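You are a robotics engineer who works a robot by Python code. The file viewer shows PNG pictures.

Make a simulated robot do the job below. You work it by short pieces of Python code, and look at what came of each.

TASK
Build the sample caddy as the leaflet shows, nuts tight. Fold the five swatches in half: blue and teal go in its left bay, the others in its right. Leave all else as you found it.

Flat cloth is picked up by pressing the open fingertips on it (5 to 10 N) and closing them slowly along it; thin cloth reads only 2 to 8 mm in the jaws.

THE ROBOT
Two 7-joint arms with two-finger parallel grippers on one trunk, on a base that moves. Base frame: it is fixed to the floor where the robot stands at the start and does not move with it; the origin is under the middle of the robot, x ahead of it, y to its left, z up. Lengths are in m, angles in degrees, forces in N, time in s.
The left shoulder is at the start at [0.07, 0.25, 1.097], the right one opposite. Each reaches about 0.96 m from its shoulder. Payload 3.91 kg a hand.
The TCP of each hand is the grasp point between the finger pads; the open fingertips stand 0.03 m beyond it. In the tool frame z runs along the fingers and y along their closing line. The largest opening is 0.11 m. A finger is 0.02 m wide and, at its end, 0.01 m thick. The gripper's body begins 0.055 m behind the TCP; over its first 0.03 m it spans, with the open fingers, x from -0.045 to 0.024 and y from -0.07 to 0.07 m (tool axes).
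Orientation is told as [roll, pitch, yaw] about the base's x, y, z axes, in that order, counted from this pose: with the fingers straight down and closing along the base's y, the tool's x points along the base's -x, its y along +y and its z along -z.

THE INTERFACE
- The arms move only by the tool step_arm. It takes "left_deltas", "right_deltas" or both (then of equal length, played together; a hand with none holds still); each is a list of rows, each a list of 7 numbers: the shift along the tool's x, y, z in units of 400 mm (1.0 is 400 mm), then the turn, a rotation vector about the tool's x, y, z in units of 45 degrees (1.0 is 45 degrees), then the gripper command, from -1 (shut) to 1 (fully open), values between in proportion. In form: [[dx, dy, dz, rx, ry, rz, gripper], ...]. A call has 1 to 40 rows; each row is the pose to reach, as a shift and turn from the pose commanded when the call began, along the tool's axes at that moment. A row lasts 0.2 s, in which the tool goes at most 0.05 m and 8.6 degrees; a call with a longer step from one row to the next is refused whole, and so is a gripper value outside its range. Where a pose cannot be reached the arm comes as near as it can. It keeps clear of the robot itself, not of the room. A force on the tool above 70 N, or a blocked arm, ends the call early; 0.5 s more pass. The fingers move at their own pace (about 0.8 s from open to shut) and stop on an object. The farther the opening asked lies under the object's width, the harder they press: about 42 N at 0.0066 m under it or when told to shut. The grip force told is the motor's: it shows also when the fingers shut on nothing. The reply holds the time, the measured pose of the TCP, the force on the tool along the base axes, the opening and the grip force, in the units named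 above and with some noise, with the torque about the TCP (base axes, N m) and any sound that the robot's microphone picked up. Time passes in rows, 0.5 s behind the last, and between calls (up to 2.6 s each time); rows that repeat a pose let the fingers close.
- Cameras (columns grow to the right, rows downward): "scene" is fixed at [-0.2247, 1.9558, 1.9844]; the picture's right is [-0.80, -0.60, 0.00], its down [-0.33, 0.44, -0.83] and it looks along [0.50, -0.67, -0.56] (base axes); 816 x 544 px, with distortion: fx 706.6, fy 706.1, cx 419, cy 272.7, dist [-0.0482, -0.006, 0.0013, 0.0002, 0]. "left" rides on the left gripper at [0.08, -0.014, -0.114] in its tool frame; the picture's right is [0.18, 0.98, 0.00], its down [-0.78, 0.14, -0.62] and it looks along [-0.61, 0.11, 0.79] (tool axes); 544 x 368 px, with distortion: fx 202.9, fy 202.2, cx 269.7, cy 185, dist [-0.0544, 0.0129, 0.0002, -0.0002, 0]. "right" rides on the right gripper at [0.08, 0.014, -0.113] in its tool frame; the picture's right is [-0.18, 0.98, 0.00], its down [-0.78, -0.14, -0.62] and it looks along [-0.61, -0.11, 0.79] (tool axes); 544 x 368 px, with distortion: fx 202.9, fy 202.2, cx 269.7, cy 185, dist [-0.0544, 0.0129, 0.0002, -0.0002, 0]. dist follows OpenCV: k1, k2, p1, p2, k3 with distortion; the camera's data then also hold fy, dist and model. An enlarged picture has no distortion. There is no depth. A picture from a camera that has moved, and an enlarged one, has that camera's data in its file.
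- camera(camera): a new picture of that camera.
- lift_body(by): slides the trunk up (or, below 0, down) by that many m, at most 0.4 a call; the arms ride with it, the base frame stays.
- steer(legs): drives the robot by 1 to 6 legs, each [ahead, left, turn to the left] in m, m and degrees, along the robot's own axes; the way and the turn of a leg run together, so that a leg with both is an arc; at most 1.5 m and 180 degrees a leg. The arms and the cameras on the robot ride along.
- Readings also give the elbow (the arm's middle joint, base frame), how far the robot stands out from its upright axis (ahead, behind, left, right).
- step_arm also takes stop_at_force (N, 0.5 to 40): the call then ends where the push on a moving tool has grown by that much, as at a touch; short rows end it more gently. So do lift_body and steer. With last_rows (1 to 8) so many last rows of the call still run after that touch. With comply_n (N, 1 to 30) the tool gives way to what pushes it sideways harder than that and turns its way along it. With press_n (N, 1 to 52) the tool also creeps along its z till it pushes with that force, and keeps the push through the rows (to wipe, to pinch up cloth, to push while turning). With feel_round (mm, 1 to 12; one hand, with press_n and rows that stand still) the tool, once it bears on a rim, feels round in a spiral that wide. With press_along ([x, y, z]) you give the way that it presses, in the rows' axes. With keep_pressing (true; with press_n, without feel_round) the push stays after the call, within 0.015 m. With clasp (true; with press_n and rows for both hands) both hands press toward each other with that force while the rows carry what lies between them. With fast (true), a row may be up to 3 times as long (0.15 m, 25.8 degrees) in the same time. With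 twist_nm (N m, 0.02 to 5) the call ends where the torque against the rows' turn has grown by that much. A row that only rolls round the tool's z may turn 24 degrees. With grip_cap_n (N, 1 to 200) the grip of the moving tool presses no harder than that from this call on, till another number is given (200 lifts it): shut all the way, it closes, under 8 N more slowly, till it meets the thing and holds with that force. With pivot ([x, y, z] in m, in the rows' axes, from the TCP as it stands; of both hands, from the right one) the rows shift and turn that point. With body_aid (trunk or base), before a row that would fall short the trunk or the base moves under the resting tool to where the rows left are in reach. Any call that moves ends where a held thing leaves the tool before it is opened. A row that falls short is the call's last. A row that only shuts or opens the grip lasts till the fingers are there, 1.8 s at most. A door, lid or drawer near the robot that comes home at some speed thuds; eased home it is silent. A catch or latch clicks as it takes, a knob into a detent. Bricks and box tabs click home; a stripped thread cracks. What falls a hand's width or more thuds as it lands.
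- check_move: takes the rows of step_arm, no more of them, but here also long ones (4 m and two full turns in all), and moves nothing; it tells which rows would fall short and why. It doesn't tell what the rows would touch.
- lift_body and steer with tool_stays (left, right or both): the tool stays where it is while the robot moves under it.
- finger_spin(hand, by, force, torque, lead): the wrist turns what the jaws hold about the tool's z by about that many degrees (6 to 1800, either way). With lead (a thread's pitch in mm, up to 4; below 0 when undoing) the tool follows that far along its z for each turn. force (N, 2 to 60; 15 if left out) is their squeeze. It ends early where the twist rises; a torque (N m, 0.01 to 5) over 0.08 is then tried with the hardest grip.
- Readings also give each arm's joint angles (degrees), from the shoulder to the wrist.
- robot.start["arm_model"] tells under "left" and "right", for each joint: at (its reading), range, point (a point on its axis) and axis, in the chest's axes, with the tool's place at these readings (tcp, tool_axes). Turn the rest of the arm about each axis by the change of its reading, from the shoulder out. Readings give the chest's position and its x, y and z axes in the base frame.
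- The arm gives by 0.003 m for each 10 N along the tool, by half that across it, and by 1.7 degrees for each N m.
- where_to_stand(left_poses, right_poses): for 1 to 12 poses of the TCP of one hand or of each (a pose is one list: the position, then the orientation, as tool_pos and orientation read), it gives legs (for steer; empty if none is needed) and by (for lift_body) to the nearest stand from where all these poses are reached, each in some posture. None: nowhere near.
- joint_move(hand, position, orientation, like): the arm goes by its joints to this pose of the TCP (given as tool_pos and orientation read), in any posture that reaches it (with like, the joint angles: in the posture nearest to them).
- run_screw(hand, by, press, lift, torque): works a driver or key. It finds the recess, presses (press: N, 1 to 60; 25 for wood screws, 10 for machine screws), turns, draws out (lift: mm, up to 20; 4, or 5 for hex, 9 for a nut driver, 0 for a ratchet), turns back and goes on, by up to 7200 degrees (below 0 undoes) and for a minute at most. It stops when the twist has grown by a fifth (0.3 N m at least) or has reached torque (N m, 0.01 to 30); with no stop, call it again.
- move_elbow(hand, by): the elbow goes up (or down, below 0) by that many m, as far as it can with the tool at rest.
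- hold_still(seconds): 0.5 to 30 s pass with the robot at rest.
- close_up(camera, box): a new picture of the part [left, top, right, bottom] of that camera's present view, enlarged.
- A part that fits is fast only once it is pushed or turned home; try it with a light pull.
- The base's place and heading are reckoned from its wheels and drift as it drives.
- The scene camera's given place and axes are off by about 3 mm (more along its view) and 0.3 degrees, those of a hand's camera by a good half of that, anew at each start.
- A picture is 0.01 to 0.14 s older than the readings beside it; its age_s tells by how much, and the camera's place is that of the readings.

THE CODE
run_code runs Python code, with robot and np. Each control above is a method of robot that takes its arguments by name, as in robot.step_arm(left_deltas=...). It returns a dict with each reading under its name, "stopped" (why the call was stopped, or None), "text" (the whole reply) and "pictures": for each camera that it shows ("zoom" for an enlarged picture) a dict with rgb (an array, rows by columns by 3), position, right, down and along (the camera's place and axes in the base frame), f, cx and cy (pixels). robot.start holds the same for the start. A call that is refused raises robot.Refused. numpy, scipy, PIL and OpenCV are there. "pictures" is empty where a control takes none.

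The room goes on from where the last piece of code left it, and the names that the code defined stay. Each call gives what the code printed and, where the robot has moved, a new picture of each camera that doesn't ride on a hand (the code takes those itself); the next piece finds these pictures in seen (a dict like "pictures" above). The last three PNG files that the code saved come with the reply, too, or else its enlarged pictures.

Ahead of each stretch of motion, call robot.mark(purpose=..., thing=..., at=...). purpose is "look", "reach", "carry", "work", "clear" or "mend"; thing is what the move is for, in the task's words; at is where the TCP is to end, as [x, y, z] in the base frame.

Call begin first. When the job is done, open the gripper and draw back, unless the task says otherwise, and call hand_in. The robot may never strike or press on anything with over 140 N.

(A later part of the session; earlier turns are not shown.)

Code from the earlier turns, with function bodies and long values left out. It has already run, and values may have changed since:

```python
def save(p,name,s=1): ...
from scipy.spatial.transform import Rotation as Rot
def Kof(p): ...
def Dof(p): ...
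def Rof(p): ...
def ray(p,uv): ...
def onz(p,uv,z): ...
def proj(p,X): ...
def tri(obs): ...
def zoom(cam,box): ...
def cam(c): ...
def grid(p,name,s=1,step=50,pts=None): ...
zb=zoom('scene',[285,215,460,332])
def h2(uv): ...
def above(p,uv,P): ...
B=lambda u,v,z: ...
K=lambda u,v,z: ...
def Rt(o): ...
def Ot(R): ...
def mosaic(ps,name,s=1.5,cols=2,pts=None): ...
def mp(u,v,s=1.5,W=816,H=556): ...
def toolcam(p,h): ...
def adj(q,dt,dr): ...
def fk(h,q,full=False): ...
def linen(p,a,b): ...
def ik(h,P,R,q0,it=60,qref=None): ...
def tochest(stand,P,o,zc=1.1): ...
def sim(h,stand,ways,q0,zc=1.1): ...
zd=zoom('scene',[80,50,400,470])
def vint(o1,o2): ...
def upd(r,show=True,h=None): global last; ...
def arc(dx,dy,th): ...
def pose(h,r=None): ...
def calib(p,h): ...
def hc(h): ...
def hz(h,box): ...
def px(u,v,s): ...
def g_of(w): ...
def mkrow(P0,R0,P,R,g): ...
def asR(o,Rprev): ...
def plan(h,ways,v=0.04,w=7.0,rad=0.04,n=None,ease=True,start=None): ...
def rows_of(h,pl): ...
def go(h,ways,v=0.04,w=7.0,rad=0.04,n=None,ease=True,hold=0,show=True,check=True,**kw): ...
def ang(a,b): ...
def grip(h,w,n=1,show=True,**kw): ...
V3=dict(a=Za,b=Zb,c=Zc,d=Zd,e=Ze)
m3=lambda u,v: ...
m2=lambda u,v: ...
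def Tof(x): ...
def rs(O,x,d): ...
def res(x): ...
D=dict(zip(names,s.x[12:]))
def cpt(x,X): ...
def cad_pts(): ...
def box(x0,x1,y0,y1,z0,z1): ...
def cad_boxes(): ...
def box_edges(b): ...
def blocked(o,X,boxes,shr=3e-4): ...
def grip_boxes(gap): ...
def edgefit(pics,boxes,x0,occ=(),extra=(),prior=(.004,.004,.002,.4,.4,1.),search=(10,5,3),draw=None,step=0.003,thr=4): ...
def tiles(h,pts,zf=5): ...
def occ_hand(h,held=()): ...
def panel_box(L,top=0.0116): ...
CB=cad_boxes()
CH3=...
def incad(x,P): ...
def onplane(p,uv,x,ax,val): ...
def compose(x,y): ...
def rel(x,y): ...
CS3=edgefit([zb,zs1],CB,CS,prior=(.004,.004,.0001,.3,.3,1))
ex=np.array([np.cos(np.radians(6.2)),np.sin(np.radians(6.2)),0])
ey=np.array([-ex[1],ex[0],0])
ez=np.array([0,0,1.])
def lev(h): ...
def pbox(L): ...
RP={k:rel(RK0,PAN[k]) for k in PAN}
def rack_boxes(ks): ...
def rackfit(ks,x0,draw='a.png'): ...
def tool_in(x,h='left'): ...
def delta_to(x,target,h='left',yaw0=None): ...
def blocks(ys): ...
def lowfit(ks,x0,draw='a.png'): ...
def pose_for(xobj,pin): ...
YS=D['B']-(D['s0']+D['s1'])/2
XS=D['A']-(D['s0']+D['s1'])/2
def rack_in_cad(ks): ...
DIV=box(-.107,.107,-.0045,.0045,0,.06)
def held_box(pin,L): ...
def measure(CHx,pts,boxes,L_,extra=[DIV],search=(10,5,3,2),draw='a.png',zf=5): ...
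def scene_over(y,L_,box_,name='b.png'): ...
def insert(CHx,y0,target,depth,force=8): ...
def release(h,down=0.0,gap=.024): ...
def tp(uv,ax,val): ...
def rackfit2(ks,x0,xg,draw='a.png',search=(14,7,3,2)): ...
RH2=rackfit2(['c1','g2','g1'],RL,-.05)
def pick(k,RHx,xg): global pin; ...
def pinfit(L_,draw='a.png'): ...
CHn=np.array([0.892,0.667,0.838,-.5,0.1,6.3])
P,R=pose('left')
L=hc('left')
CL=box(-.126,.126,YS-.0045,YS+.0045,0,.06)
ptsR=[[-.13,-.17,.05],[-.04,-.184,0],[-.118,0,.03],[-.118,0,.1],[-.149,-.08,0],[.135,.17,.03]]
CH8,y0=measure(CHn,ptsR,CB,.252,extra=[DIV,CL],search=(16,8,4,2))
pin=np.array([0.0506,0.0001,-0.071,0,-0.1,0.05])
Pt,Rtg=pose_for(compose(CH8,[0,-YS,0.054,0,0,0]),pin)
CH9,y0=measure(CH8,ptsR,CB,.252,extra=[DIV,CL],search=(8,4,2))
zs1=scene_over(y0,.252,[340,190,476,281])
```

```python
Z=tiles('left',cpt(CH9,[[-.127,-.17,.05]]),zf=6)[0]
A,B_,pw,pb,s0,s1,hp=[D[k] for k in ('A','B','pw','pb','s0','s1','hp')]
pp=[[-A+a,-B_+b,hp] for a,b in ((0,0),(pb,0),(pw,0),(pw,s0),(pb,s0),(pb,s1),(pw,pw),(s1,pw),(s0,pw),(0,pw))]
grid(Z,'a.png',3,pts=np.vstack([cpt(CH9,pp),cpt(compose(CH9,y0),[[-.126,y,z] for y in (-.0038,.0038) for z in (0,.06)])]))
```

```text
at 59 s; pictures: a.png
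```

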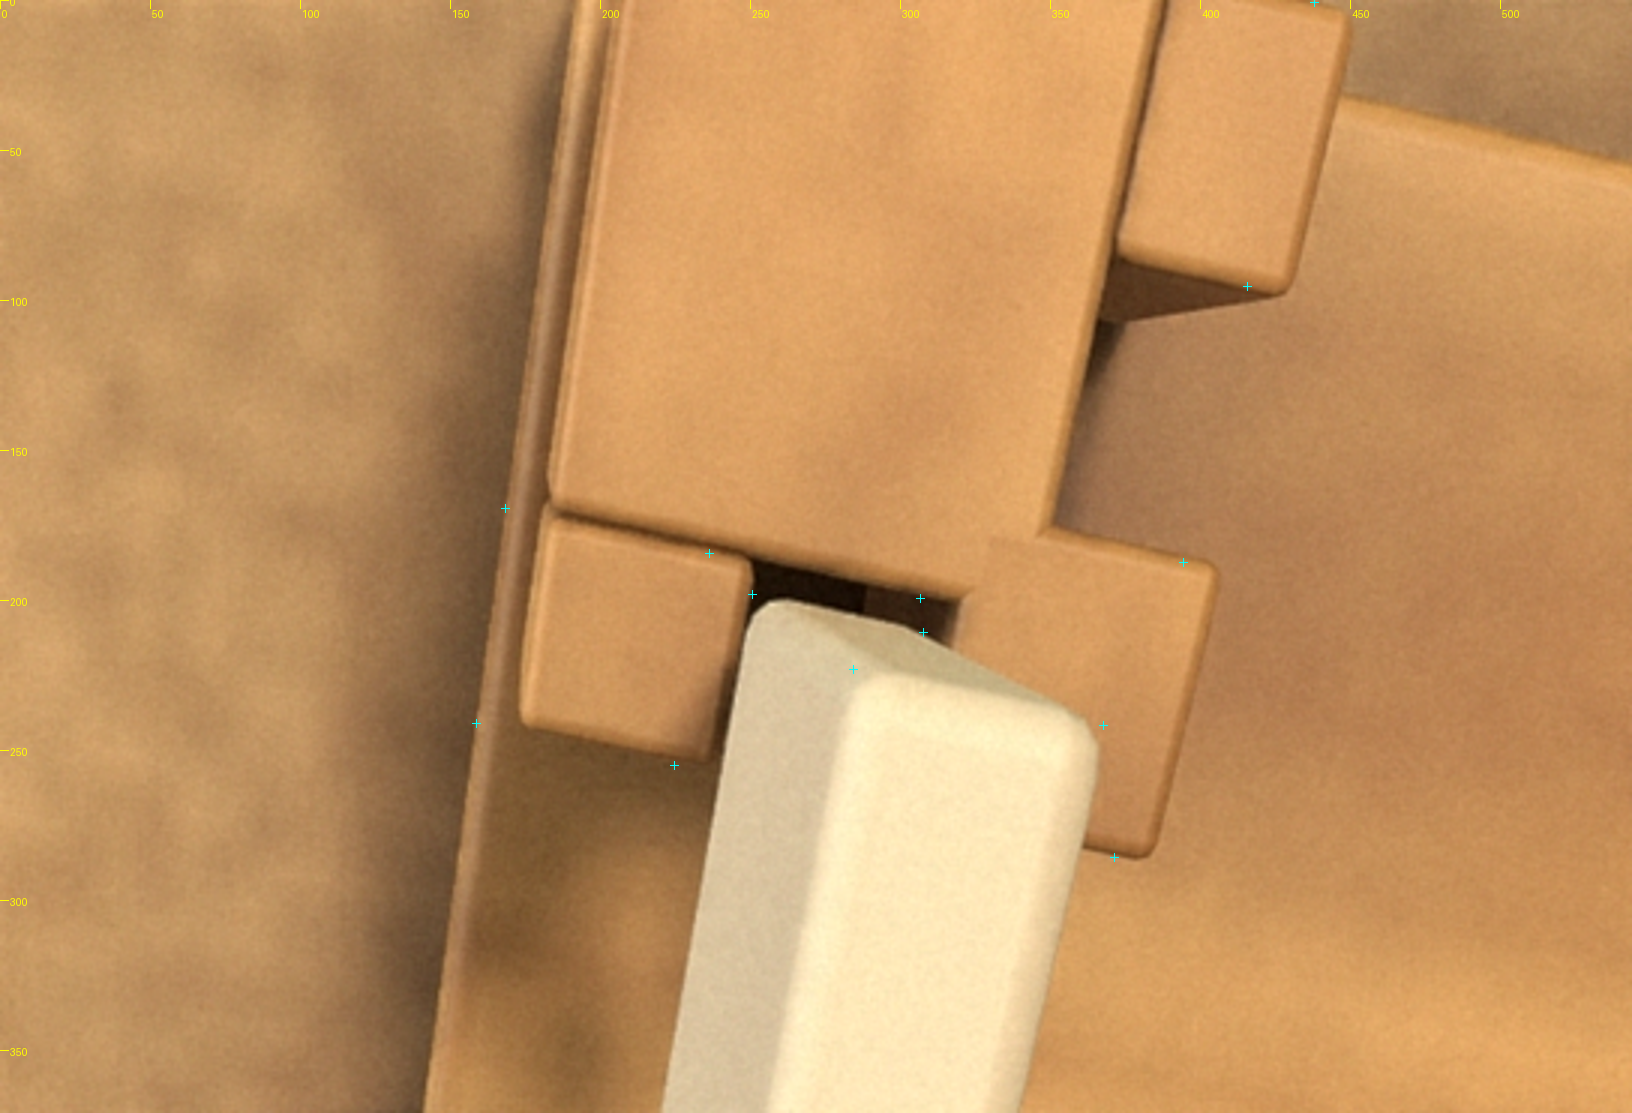

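```python
CB=cad_boxes(); CB[0]=box(-D['A']-.0013,D['A']+.0013,-D['B']-.0014,D['B']+.0014,-.016,0)
x0=compose(CH9,[0,.0017,0,0,0,0])
CH9b,y0=measure(x0,ptsR+[[-.135,-.165,.05]],CB,.252,extra=[DIV,CL],search=(5,3,2)); print(y0[1]+YS)
Z=tiles('left',cpt(CH9,[[-.127,-.17,.05]]),zf=5)[0]
grid(Z,'b.png',2,pts=np.vstack([cpt(CH9b,pp),cpt(compose(CH9b,y0),[[-.126,y,z] for y in (-.0038,.0038) for z in (0,.06)])]))
ps=edgefit([zs1],pbox(.252),compose(CS3,y0),prior=(.003,.0001,.003,.002,.002,.002),search=(5,3,2),step=.001,occ=[(*Tof(CS3),CB+[box(-.2,.07,-.1,0,-.1,.6)])]); print('scene:',rel(CS3,ps))
for uv in ((373,392),(369,240)): print(onplane(zs1,m2(*uv),CS3,0,y0[0]+.126))
```

```text
fit [ 0.8905  0.6689  0.8384 -0.7399  0.5113  6.6207] n 382 med 0.38
part in caddy [ 0.     -0.1718  0.0535  0.3435 -0.3061 -0.374 ]
-0.001717947773003714
fit [ 0.9218  0.4951  0.8902  0.3689 -0.5164  5.1408] n 0 med 0.0
scene: [ 0.     -0.1718  0.0535  0.3435 -0.3061 -0.374 ]
[ 0.126  -0.1677  0.0532]
[ 0.126  -0.1686  0.0981]
at 59 s; pictures: a.png, b.png
```

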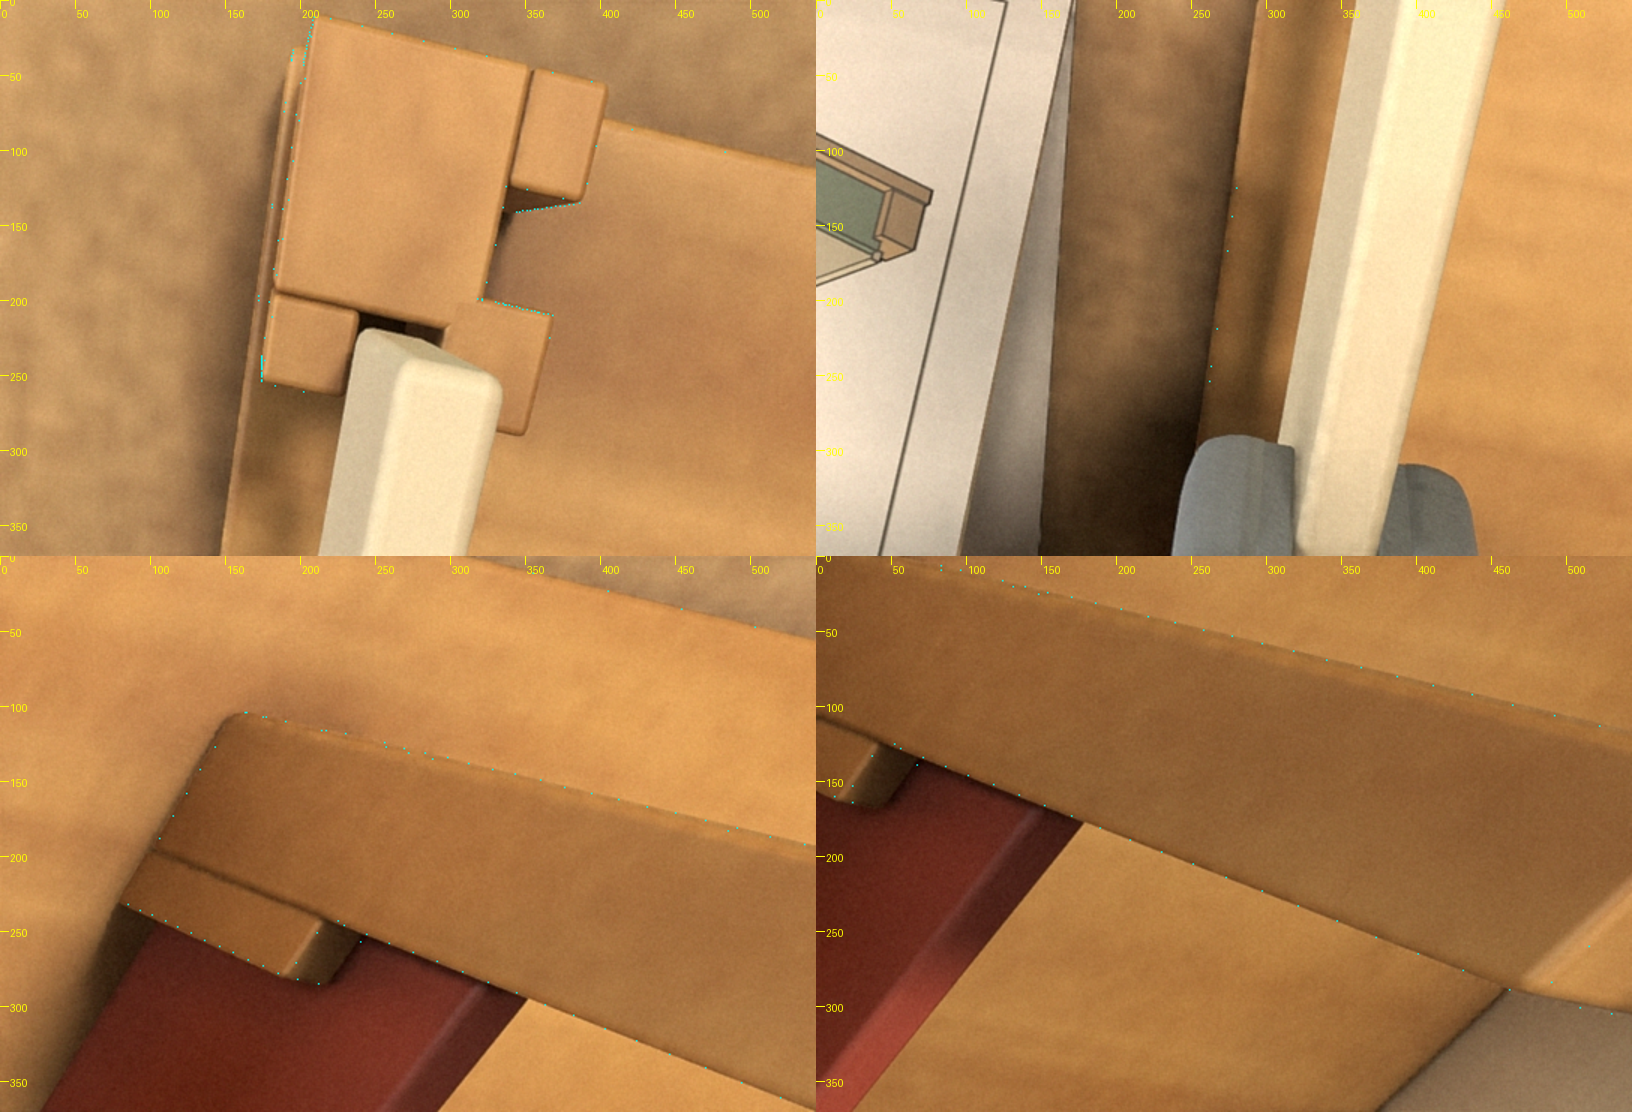

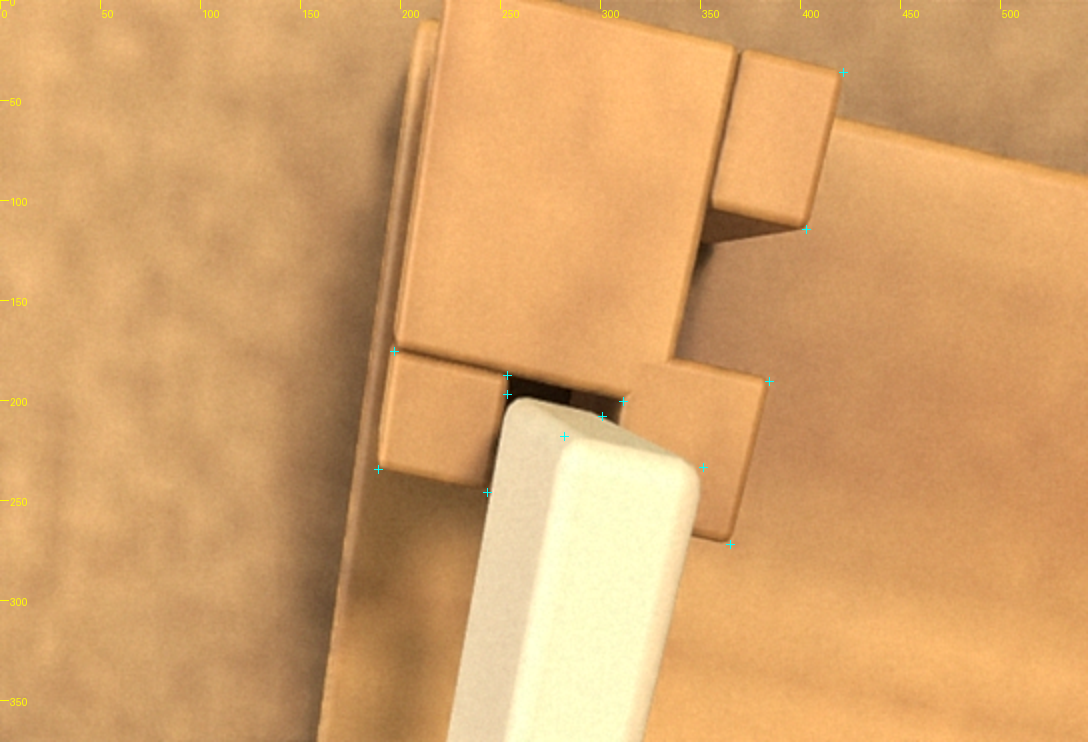

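```python
def insert(CHx,y0,target,depth,force=8):
    t,Rc=Tof(CHx); P,R=pose('left'); c=cpt(CHx,y0[:3])
    Q=Rot.from_rotvec(Rc[:,2]*np.radians(target[2]-y0[5])).as_matrix()
    d=Rc@np.array([target[0]-y0[0],target[1]-y0[1],0])+(Q@(P-c)-(P-c)); dn=-Rc[:,2]; R1=Q@R
    pl=[(P+d,R1,-1)]+[(P+d+dn*s,R1,-1) for s in np.r_[np.arange(.001,.011,.0025),np.arange(.013,depth,.005),depth]]
    r=upd(robot.step_arm(left_deltas=rows_of('left',pl),stop_at_force=force),h='left')
    print('part z now',rel(CHx,compose(lev('left'),pin))); return r
robot.mark(purpose='work',thing='second cream side panel (slide into the right slots)',at=(pose('left')[0]-ez*.0535).tolist())
r=insert(CH9b,y0,(-0.0001,-YS-.0001,-0.05),0.060,force=7)
```

```text
left pos [0.8607, 0.4946, 0.9093] ori [-0.4, 0.5, 6.7] F [0.7, 0.1, 0.9] M [-0.03, 0.12, 0.01] gap 0.0068 gf 42.3 q [-65.7, 137.1, 50.7, 82.1, 111.9, -71.1, 75.0] elb [0.71, 0.82, 1.2129]
t 63.4 stopped stopped in row 16 (left hand): the force on the tool changed by as much as was asked; the commanded pose now lies on the row's line, as far along as the tool got {"left joints allow a turn about the tool's z of": [240.0, -100.0], 'stopped in row 16 (left hand)': "the force on the tool changed by as much as was asked; the commanded pose now lies on the row's line, as far along as the tool got"}
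part z now [ 0.0002 -0.17   -0.0027  0.3392 -0.1126  0.1285]
at 63 s; pictures: scene
```

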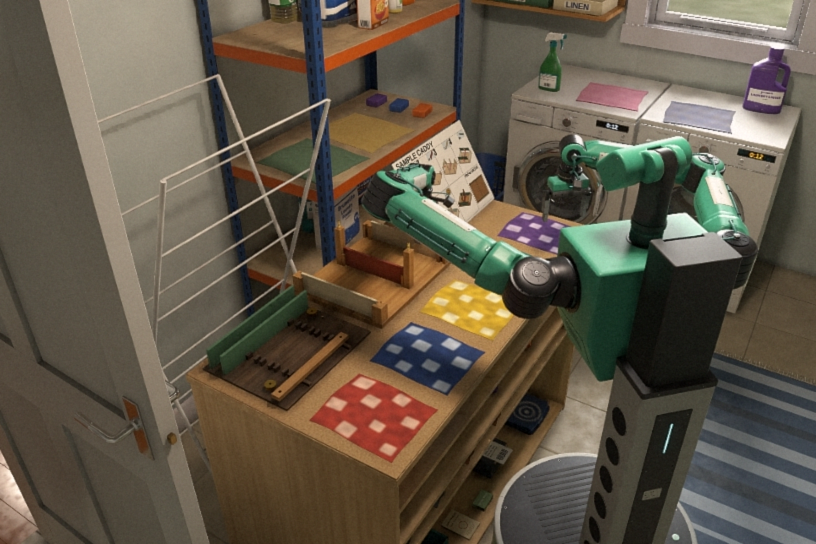

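```python
def toframe(p,x):
    t,R=Tof(x); q=dict(p); q['position']=R.T@(np.array(p['position'])-t)
    for k in ('right','down','along'): q[k]=R.T@np.array(p[k])
    return q
Xc,e=tri([(toframe(V3['b'],CH3),m3(385,1130)),(toframe(zb,CS3),m2(48,412))]); print('crossing',Xc,e)
top=onplane(zd,h2((868,135)),CS3,1,Xc[1]); print('front top',top,onplane(zd,h2((445,343)),CS3,2,top[2]))
for q in ((822,315),(787,466)): print(onplane(zd,h2(q),CS3,1,Xc[1]))
```

```text
crossing [ 0.432  -0.1102 -0.1546] [0.0005, 0.0005]
front top [ 0.2157 -0.1102  0.4539] [0.2135 0.4907 0.4539]
[ 0.3056 -0.1102  0.2133]
[ 0.3879 -0.1102 -0.0215]
at 63 s; pictures: none, as the robot has not moved
```

```python
robot.mark(purpose='clear',thing='second cream side panel',at=[0.86,0.495,0.97])
release('left',0,.022)
XG=-.079
Ph=cpt(RH2,[RP['g2'][0]+XG,RP['g2'][1],.13]); print(Ph)
robot.mark(purpose='reach',thing='first green panel',at=(Ph-ez*.058).tolist())
P,R=pose('left')
r=go('left',[((P[0],P[1],1.0),R),((P[0]-.005,0.58,1.035),R),((0.87,0.76,1.035),-15),(Ph+ez*.03-ey*.04,RH2[3:]),(Ph,RH2[3:],.024)],v=0.045,w=8,rad=0.03)
RH3=rackfit2(['g2','g1'],RH2,-.06); print(tool_in(RH3))
```

```text
left pos [0.8604, 0.4947, 0.9089] ori [-0.5, 0.1, 6.7] F [0.1, 0.0, -0.2] M [0.01, 0.02, 0.01] gap 0.022 gf 0.1 q [-65.6, 137.1, 50.6, 82.4, 111.6, -70.8, 75.3] elb [0.7099, 0.821, 1.2129]
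t 64.3 stopped None {'left_mean force': [0.23, 0.07, 0.12], 'right_mean force': [0.06, 0.01, 0.03], "left joints allow a turn about the tool's z of": [240.0, -100.0]}
[0.914  1.1361 0.9572]
left pos [0.9135, 1.1364, 0.9573] ori [0.2, -1.1, -83.4] F [0.0, -0.1, -0.1] M [0.0, 0.0, 0.01] gap 0.0248 gf 0.1 q [-30.6, 78.2, 58.6, 62.7, 68.5, -108.2, -83.9] elb [0.5561, 1.1161, 1.0379]
t 68.8 stopped None {"left joints allow a turn about the tool's z of": [90.0, -260.0]}
fit [  0.8341   1.0555   0.8279   0.1325  -0.7752 -83.1605] n 652 med 0.51
[-0.0691  0.0888  0.1302  0.0643 -0.3254 -0.2387]
at 69 s; pictures: scene, a.png
```

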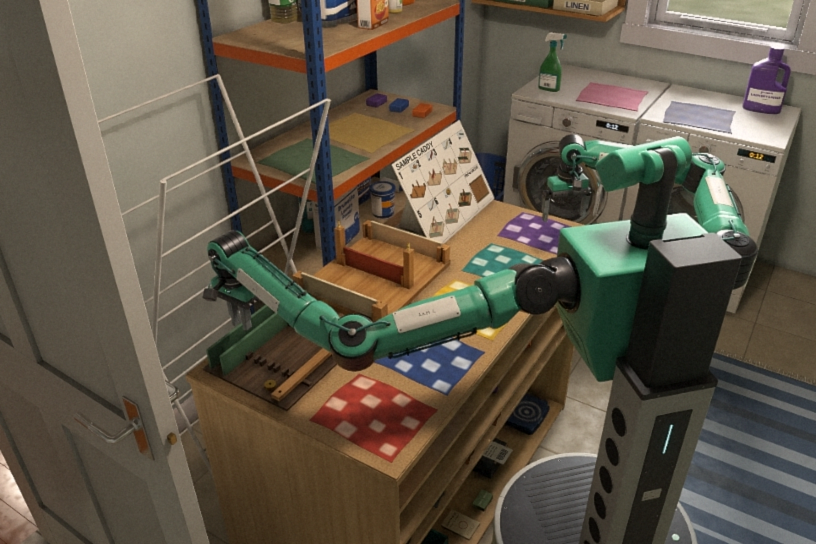

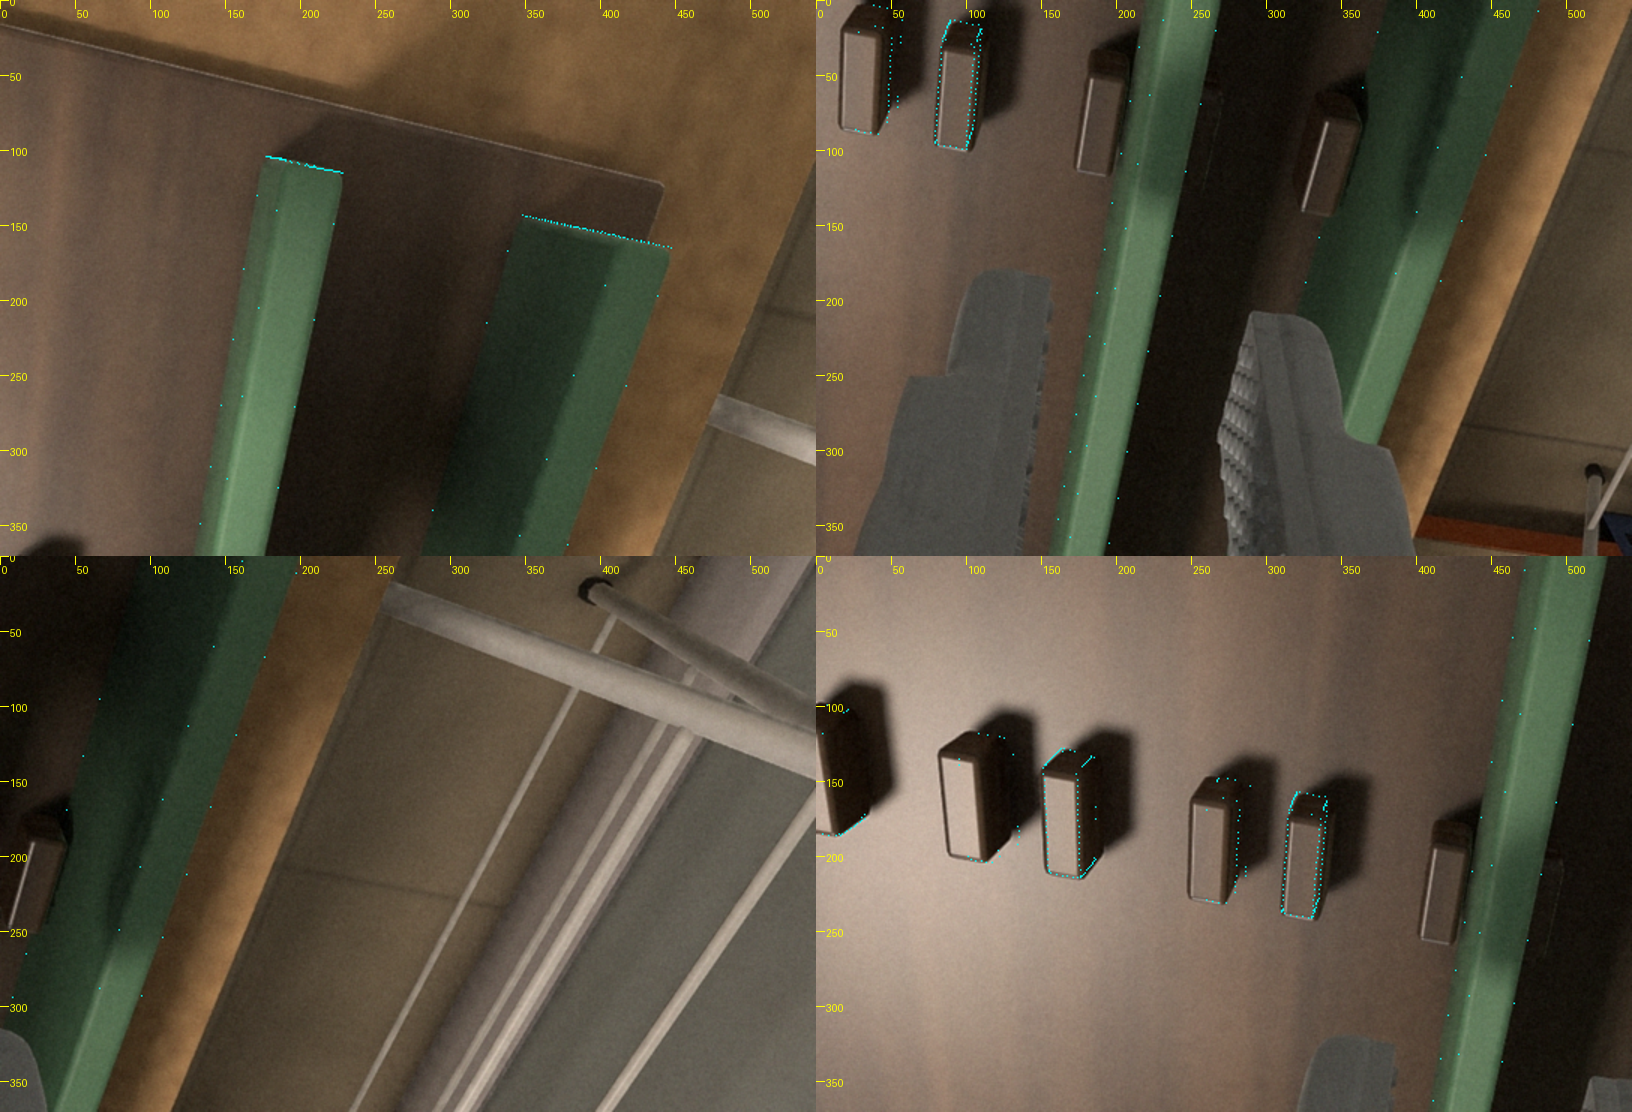

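```python
pick('g2',RH3,XG); y=pinfit(.322,draw=None)
pin=np.array([y[0],0.0002,pin[2],0,pin[4],0.08])
CHn=np.array([0.8935,0.669,0.839,-.6,0.0,6.5])
Pt,Rtg=pose_for(compose(CHn,[XS+.012,0,0.078,0,0,-90]),pin); print(Pt,Ot(Rtg))
robot.mark(purpose='carry',thing='first green panel',at=(Pt-ez*.078-ex*.012).tolist())
P,R=pose('left')
r=go('left',[(P+ez*.092,R),(Pt+ey*.24+ez*.006,Rtg),(Pt,Rtg)],v=0.035,w=8,rad=0.02)
L=hc('left'); grid(L,'a.png',2.5,pts=cpt(CHn,cad_pts()))
```

```text
left pos [0.915, 1.1346, 0.8987] ori [0.3, -0.3, -83.3] F [0.1, 0.3, 0.0] M [0.01, 0.02, -0.03] gap 0.007 gf 42.1 q [-33.5, 76.1, 53.3, 63.4, 71.2, -100.7, -82.6] elb [0.5461, 1.121, 1.0259]
t 70.8 stopped None {"left joints allow a turn about the tool's z of": [90.0, -260.0]}
pin by pose [ 0.0802 -0.0001 -0.0709 -0.167  -0.4741  0.1623]
fit [  0.9239   1.0547   0.8283  -0.0768  -0.8174 -83.4831] n 56 med 0.21
pin by picture [ 0.08   -0.0009 -0.0708 -0.3778 -0.5184 -0.1804]
[1.0304 0.7661 0.9877] [  0.0002  -0.1259 -83.58  ]
left pos [1.0325, 0.7669, 0.9888] ori [-0.3, -0.3, -83.4] F [0.2, -0.2, -0.8] M [0.1, 0.03, 0.01] gap 0.007 gf 42.4 q [-57.8, 123.5, 41.5, 53.2, 116.5, -84.3, -56.6] elb [0.6899, 0.9201, 1.2098]
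t 75.1 stopped None {"left joints allow a turn about the tool's z of": [110.0, -240.0]}
at 75 s; pictures: scene, a.png
```

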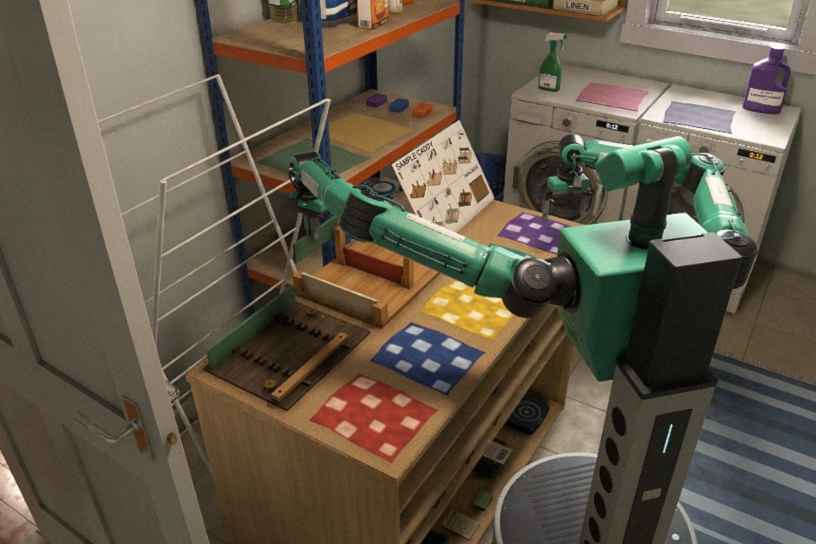

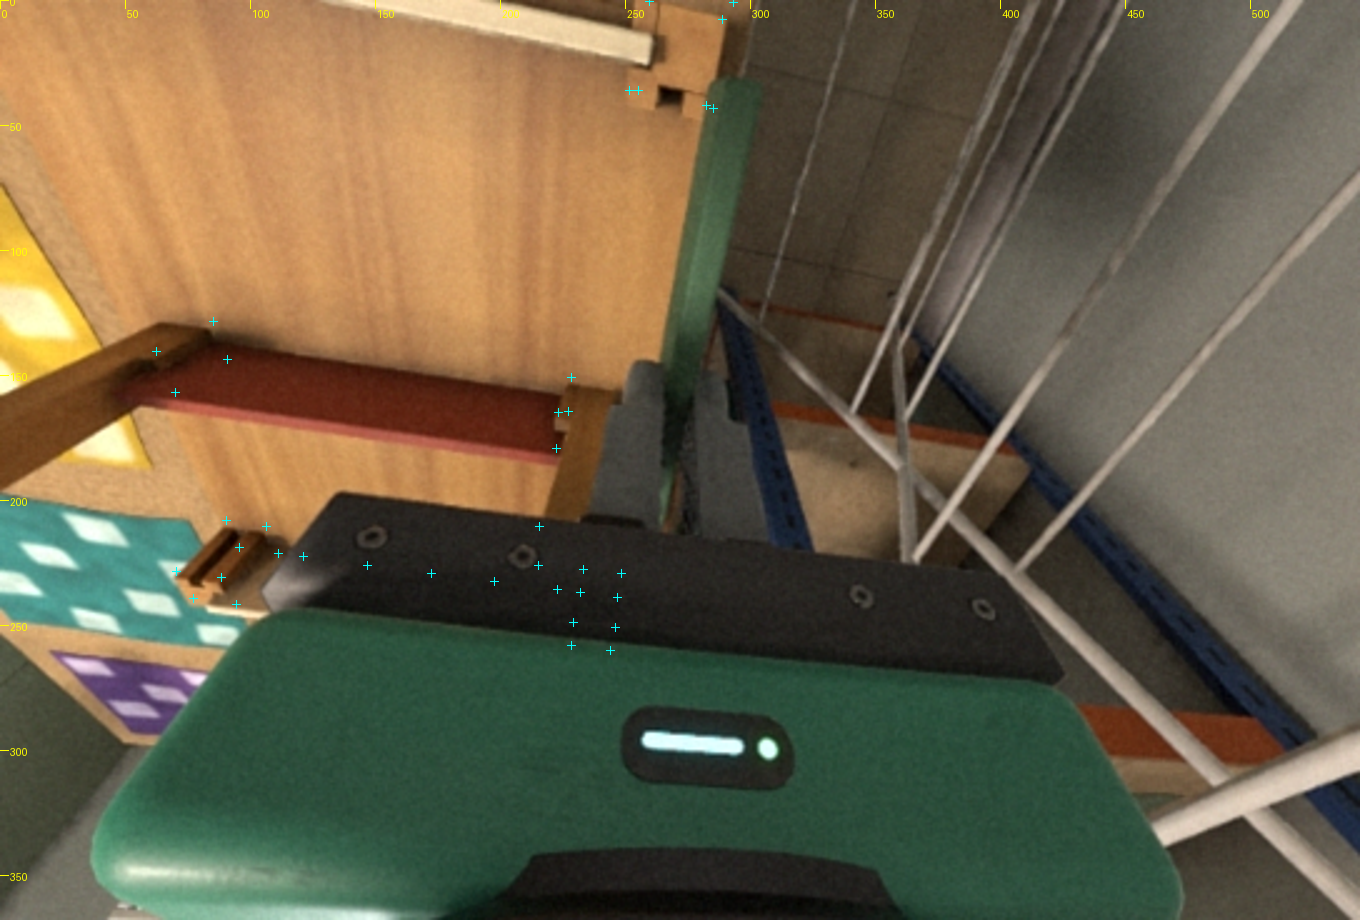

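```python
CR=box(-.126,.126,-YS-.0045,-YS+.0045,0,.06)
ptsF=[[.135,.165,.05],[.135,.16,.05],[.11,0,.02],[-.11,0,.03],[-.135,-.17,.03],[-.149,.08,0],[.149,.1,0]]
y=pinfit(.322,draw=None)
x0=compose(CHn,[0,-.004,0,0,0,0])
CH10,y0=measure(x0,ptsF,CB,.322,extra=[DIV,CL,CR],search=(16,8,4,2)); print(y0[0]-XS)
zs1=scene_over(y0,.322,[270,195,406,286])
```

```text
fit [  1.0406   0.687    0.9183  -0.7082  -1.0341 -83.6   ] n 59 med 0.34
pin by picture [ 0.0799 -0.0008 -0.0709 -0.4093 -0.733  -0.2038]
fit [ 0.8924  0.6646  0.8396 -0.6708  0.3824  6.479 ] n 358 med 0.32
part in caddy [  0.1502   0.0045   0.0798   0.0843  -0.1043 -89.8017]
0.015153567458900896
at 75 s; pictures: a.png, b.png
```

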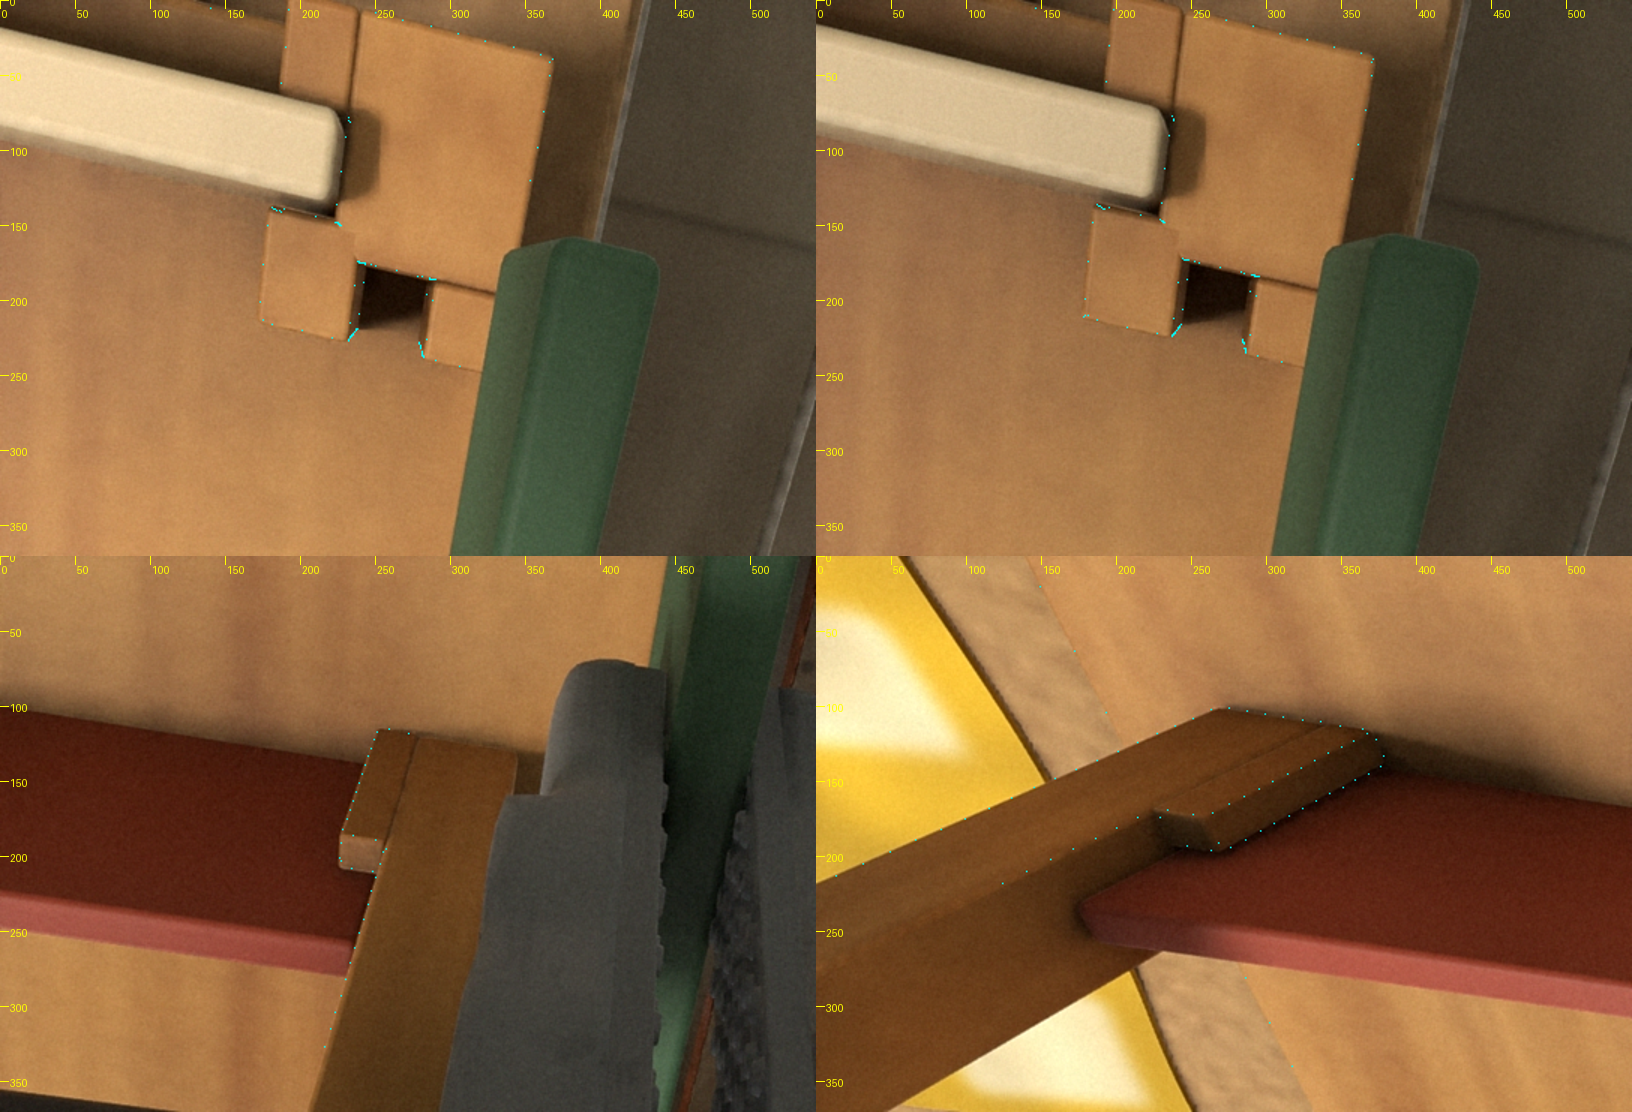

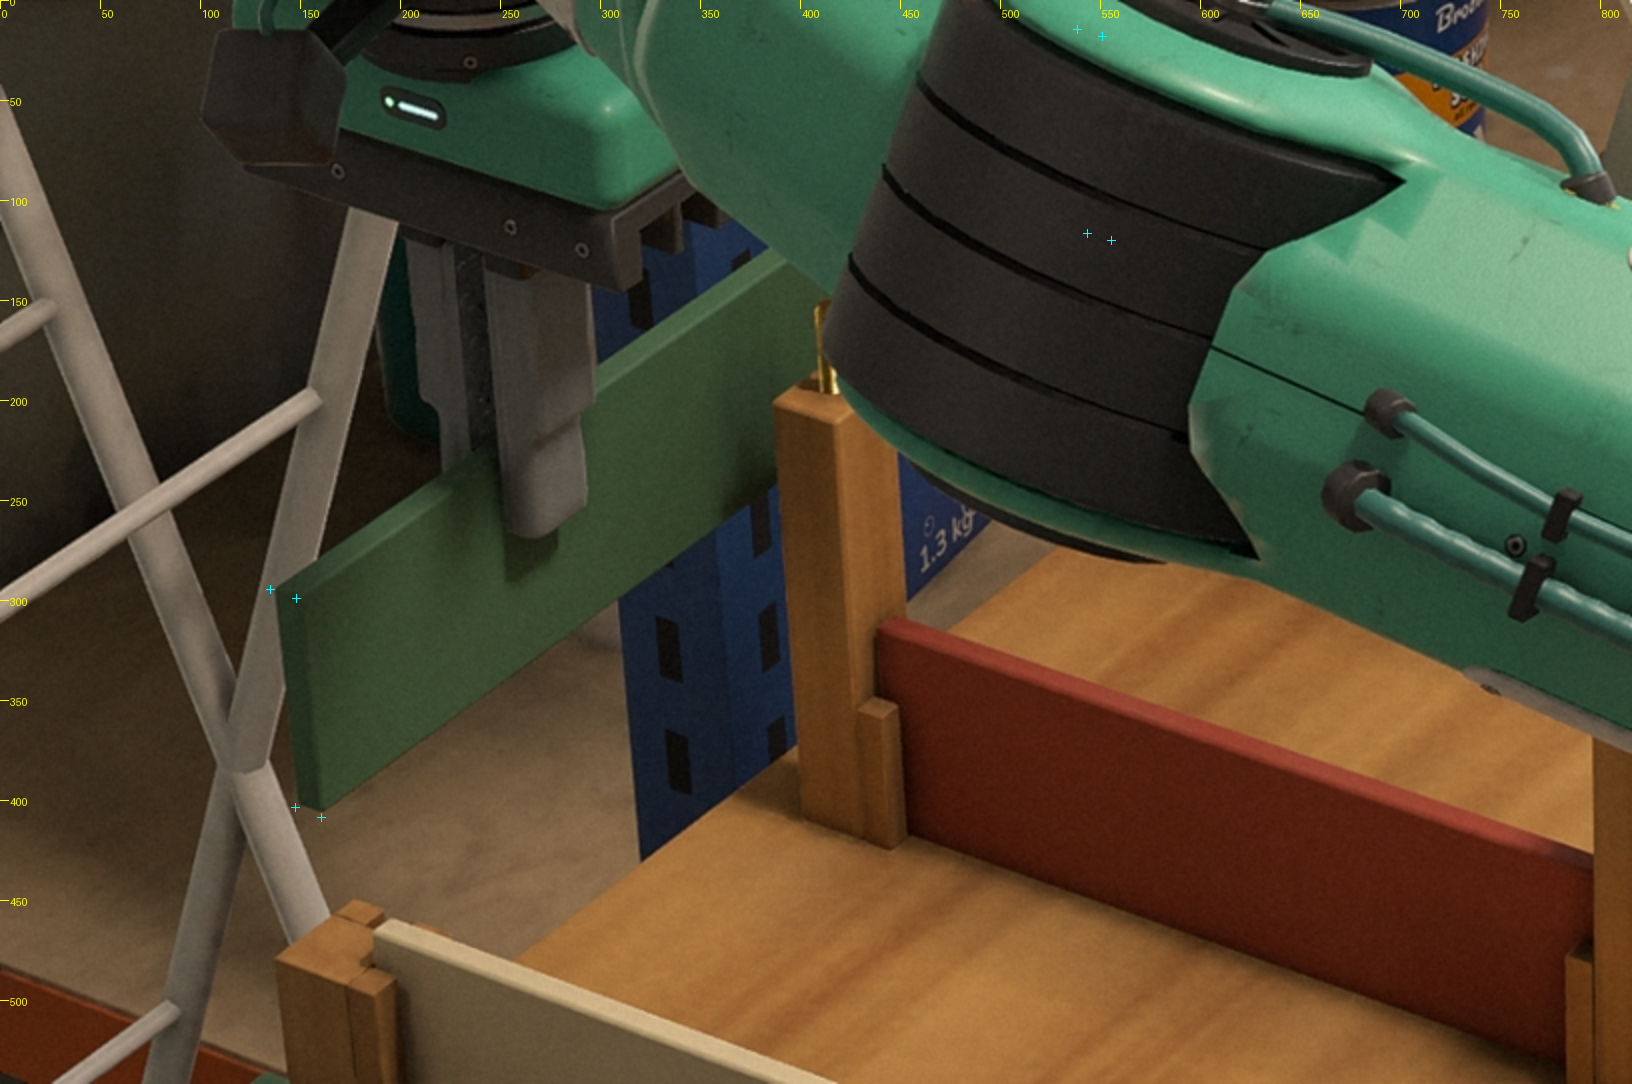

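```python
pin=np.array([0.0799,0.0000,-0.0709,0,-0.55,0.05])
Pt,Rtg=pose_for(compose(CH10,[XS,0,0.055,0,0,-90]),pin)
r=go('left',[(Pt+ez*.008+ex*.001,Rtg),(Pt,Rtg)],v=0.008,rad=0.004)
CH11,y0=measure(CH10,ptsF,CB,.322,extra=[DIV,CL,CR],search=(10,5,2)); print(y0[0]-XS)
zs1=scene_over(y0,.322,[270,195,406,286])
```

```text
left pos [1.0174, 0.7598, 0.9641] ori [-0.3, -0.2, -83.4] F [0.0, 0.1, -0.9] M [0.05, 0.01, 0.0] gap 0.007 gf 41.4 q [-57.5, 121.5, 40.7, 59.1, 115.2, -81.3, -53.0] elb [0.687, 0.932, 1.2051]
t 76.6 stopped None {"left joints allow a turn about the tool's z of": [120.0, -240.0]}
fit [ 0.892   0.6643  0.8395 -0.5731  0.3258  6.3204] n 162 med 0.31
part in caddy [  0.1349   0.0004   0.0548   0.0289  -0.1786 -89.6718]
-0.00015129312216241586
at 77 s; pictures: scene, a.png, b.png
```

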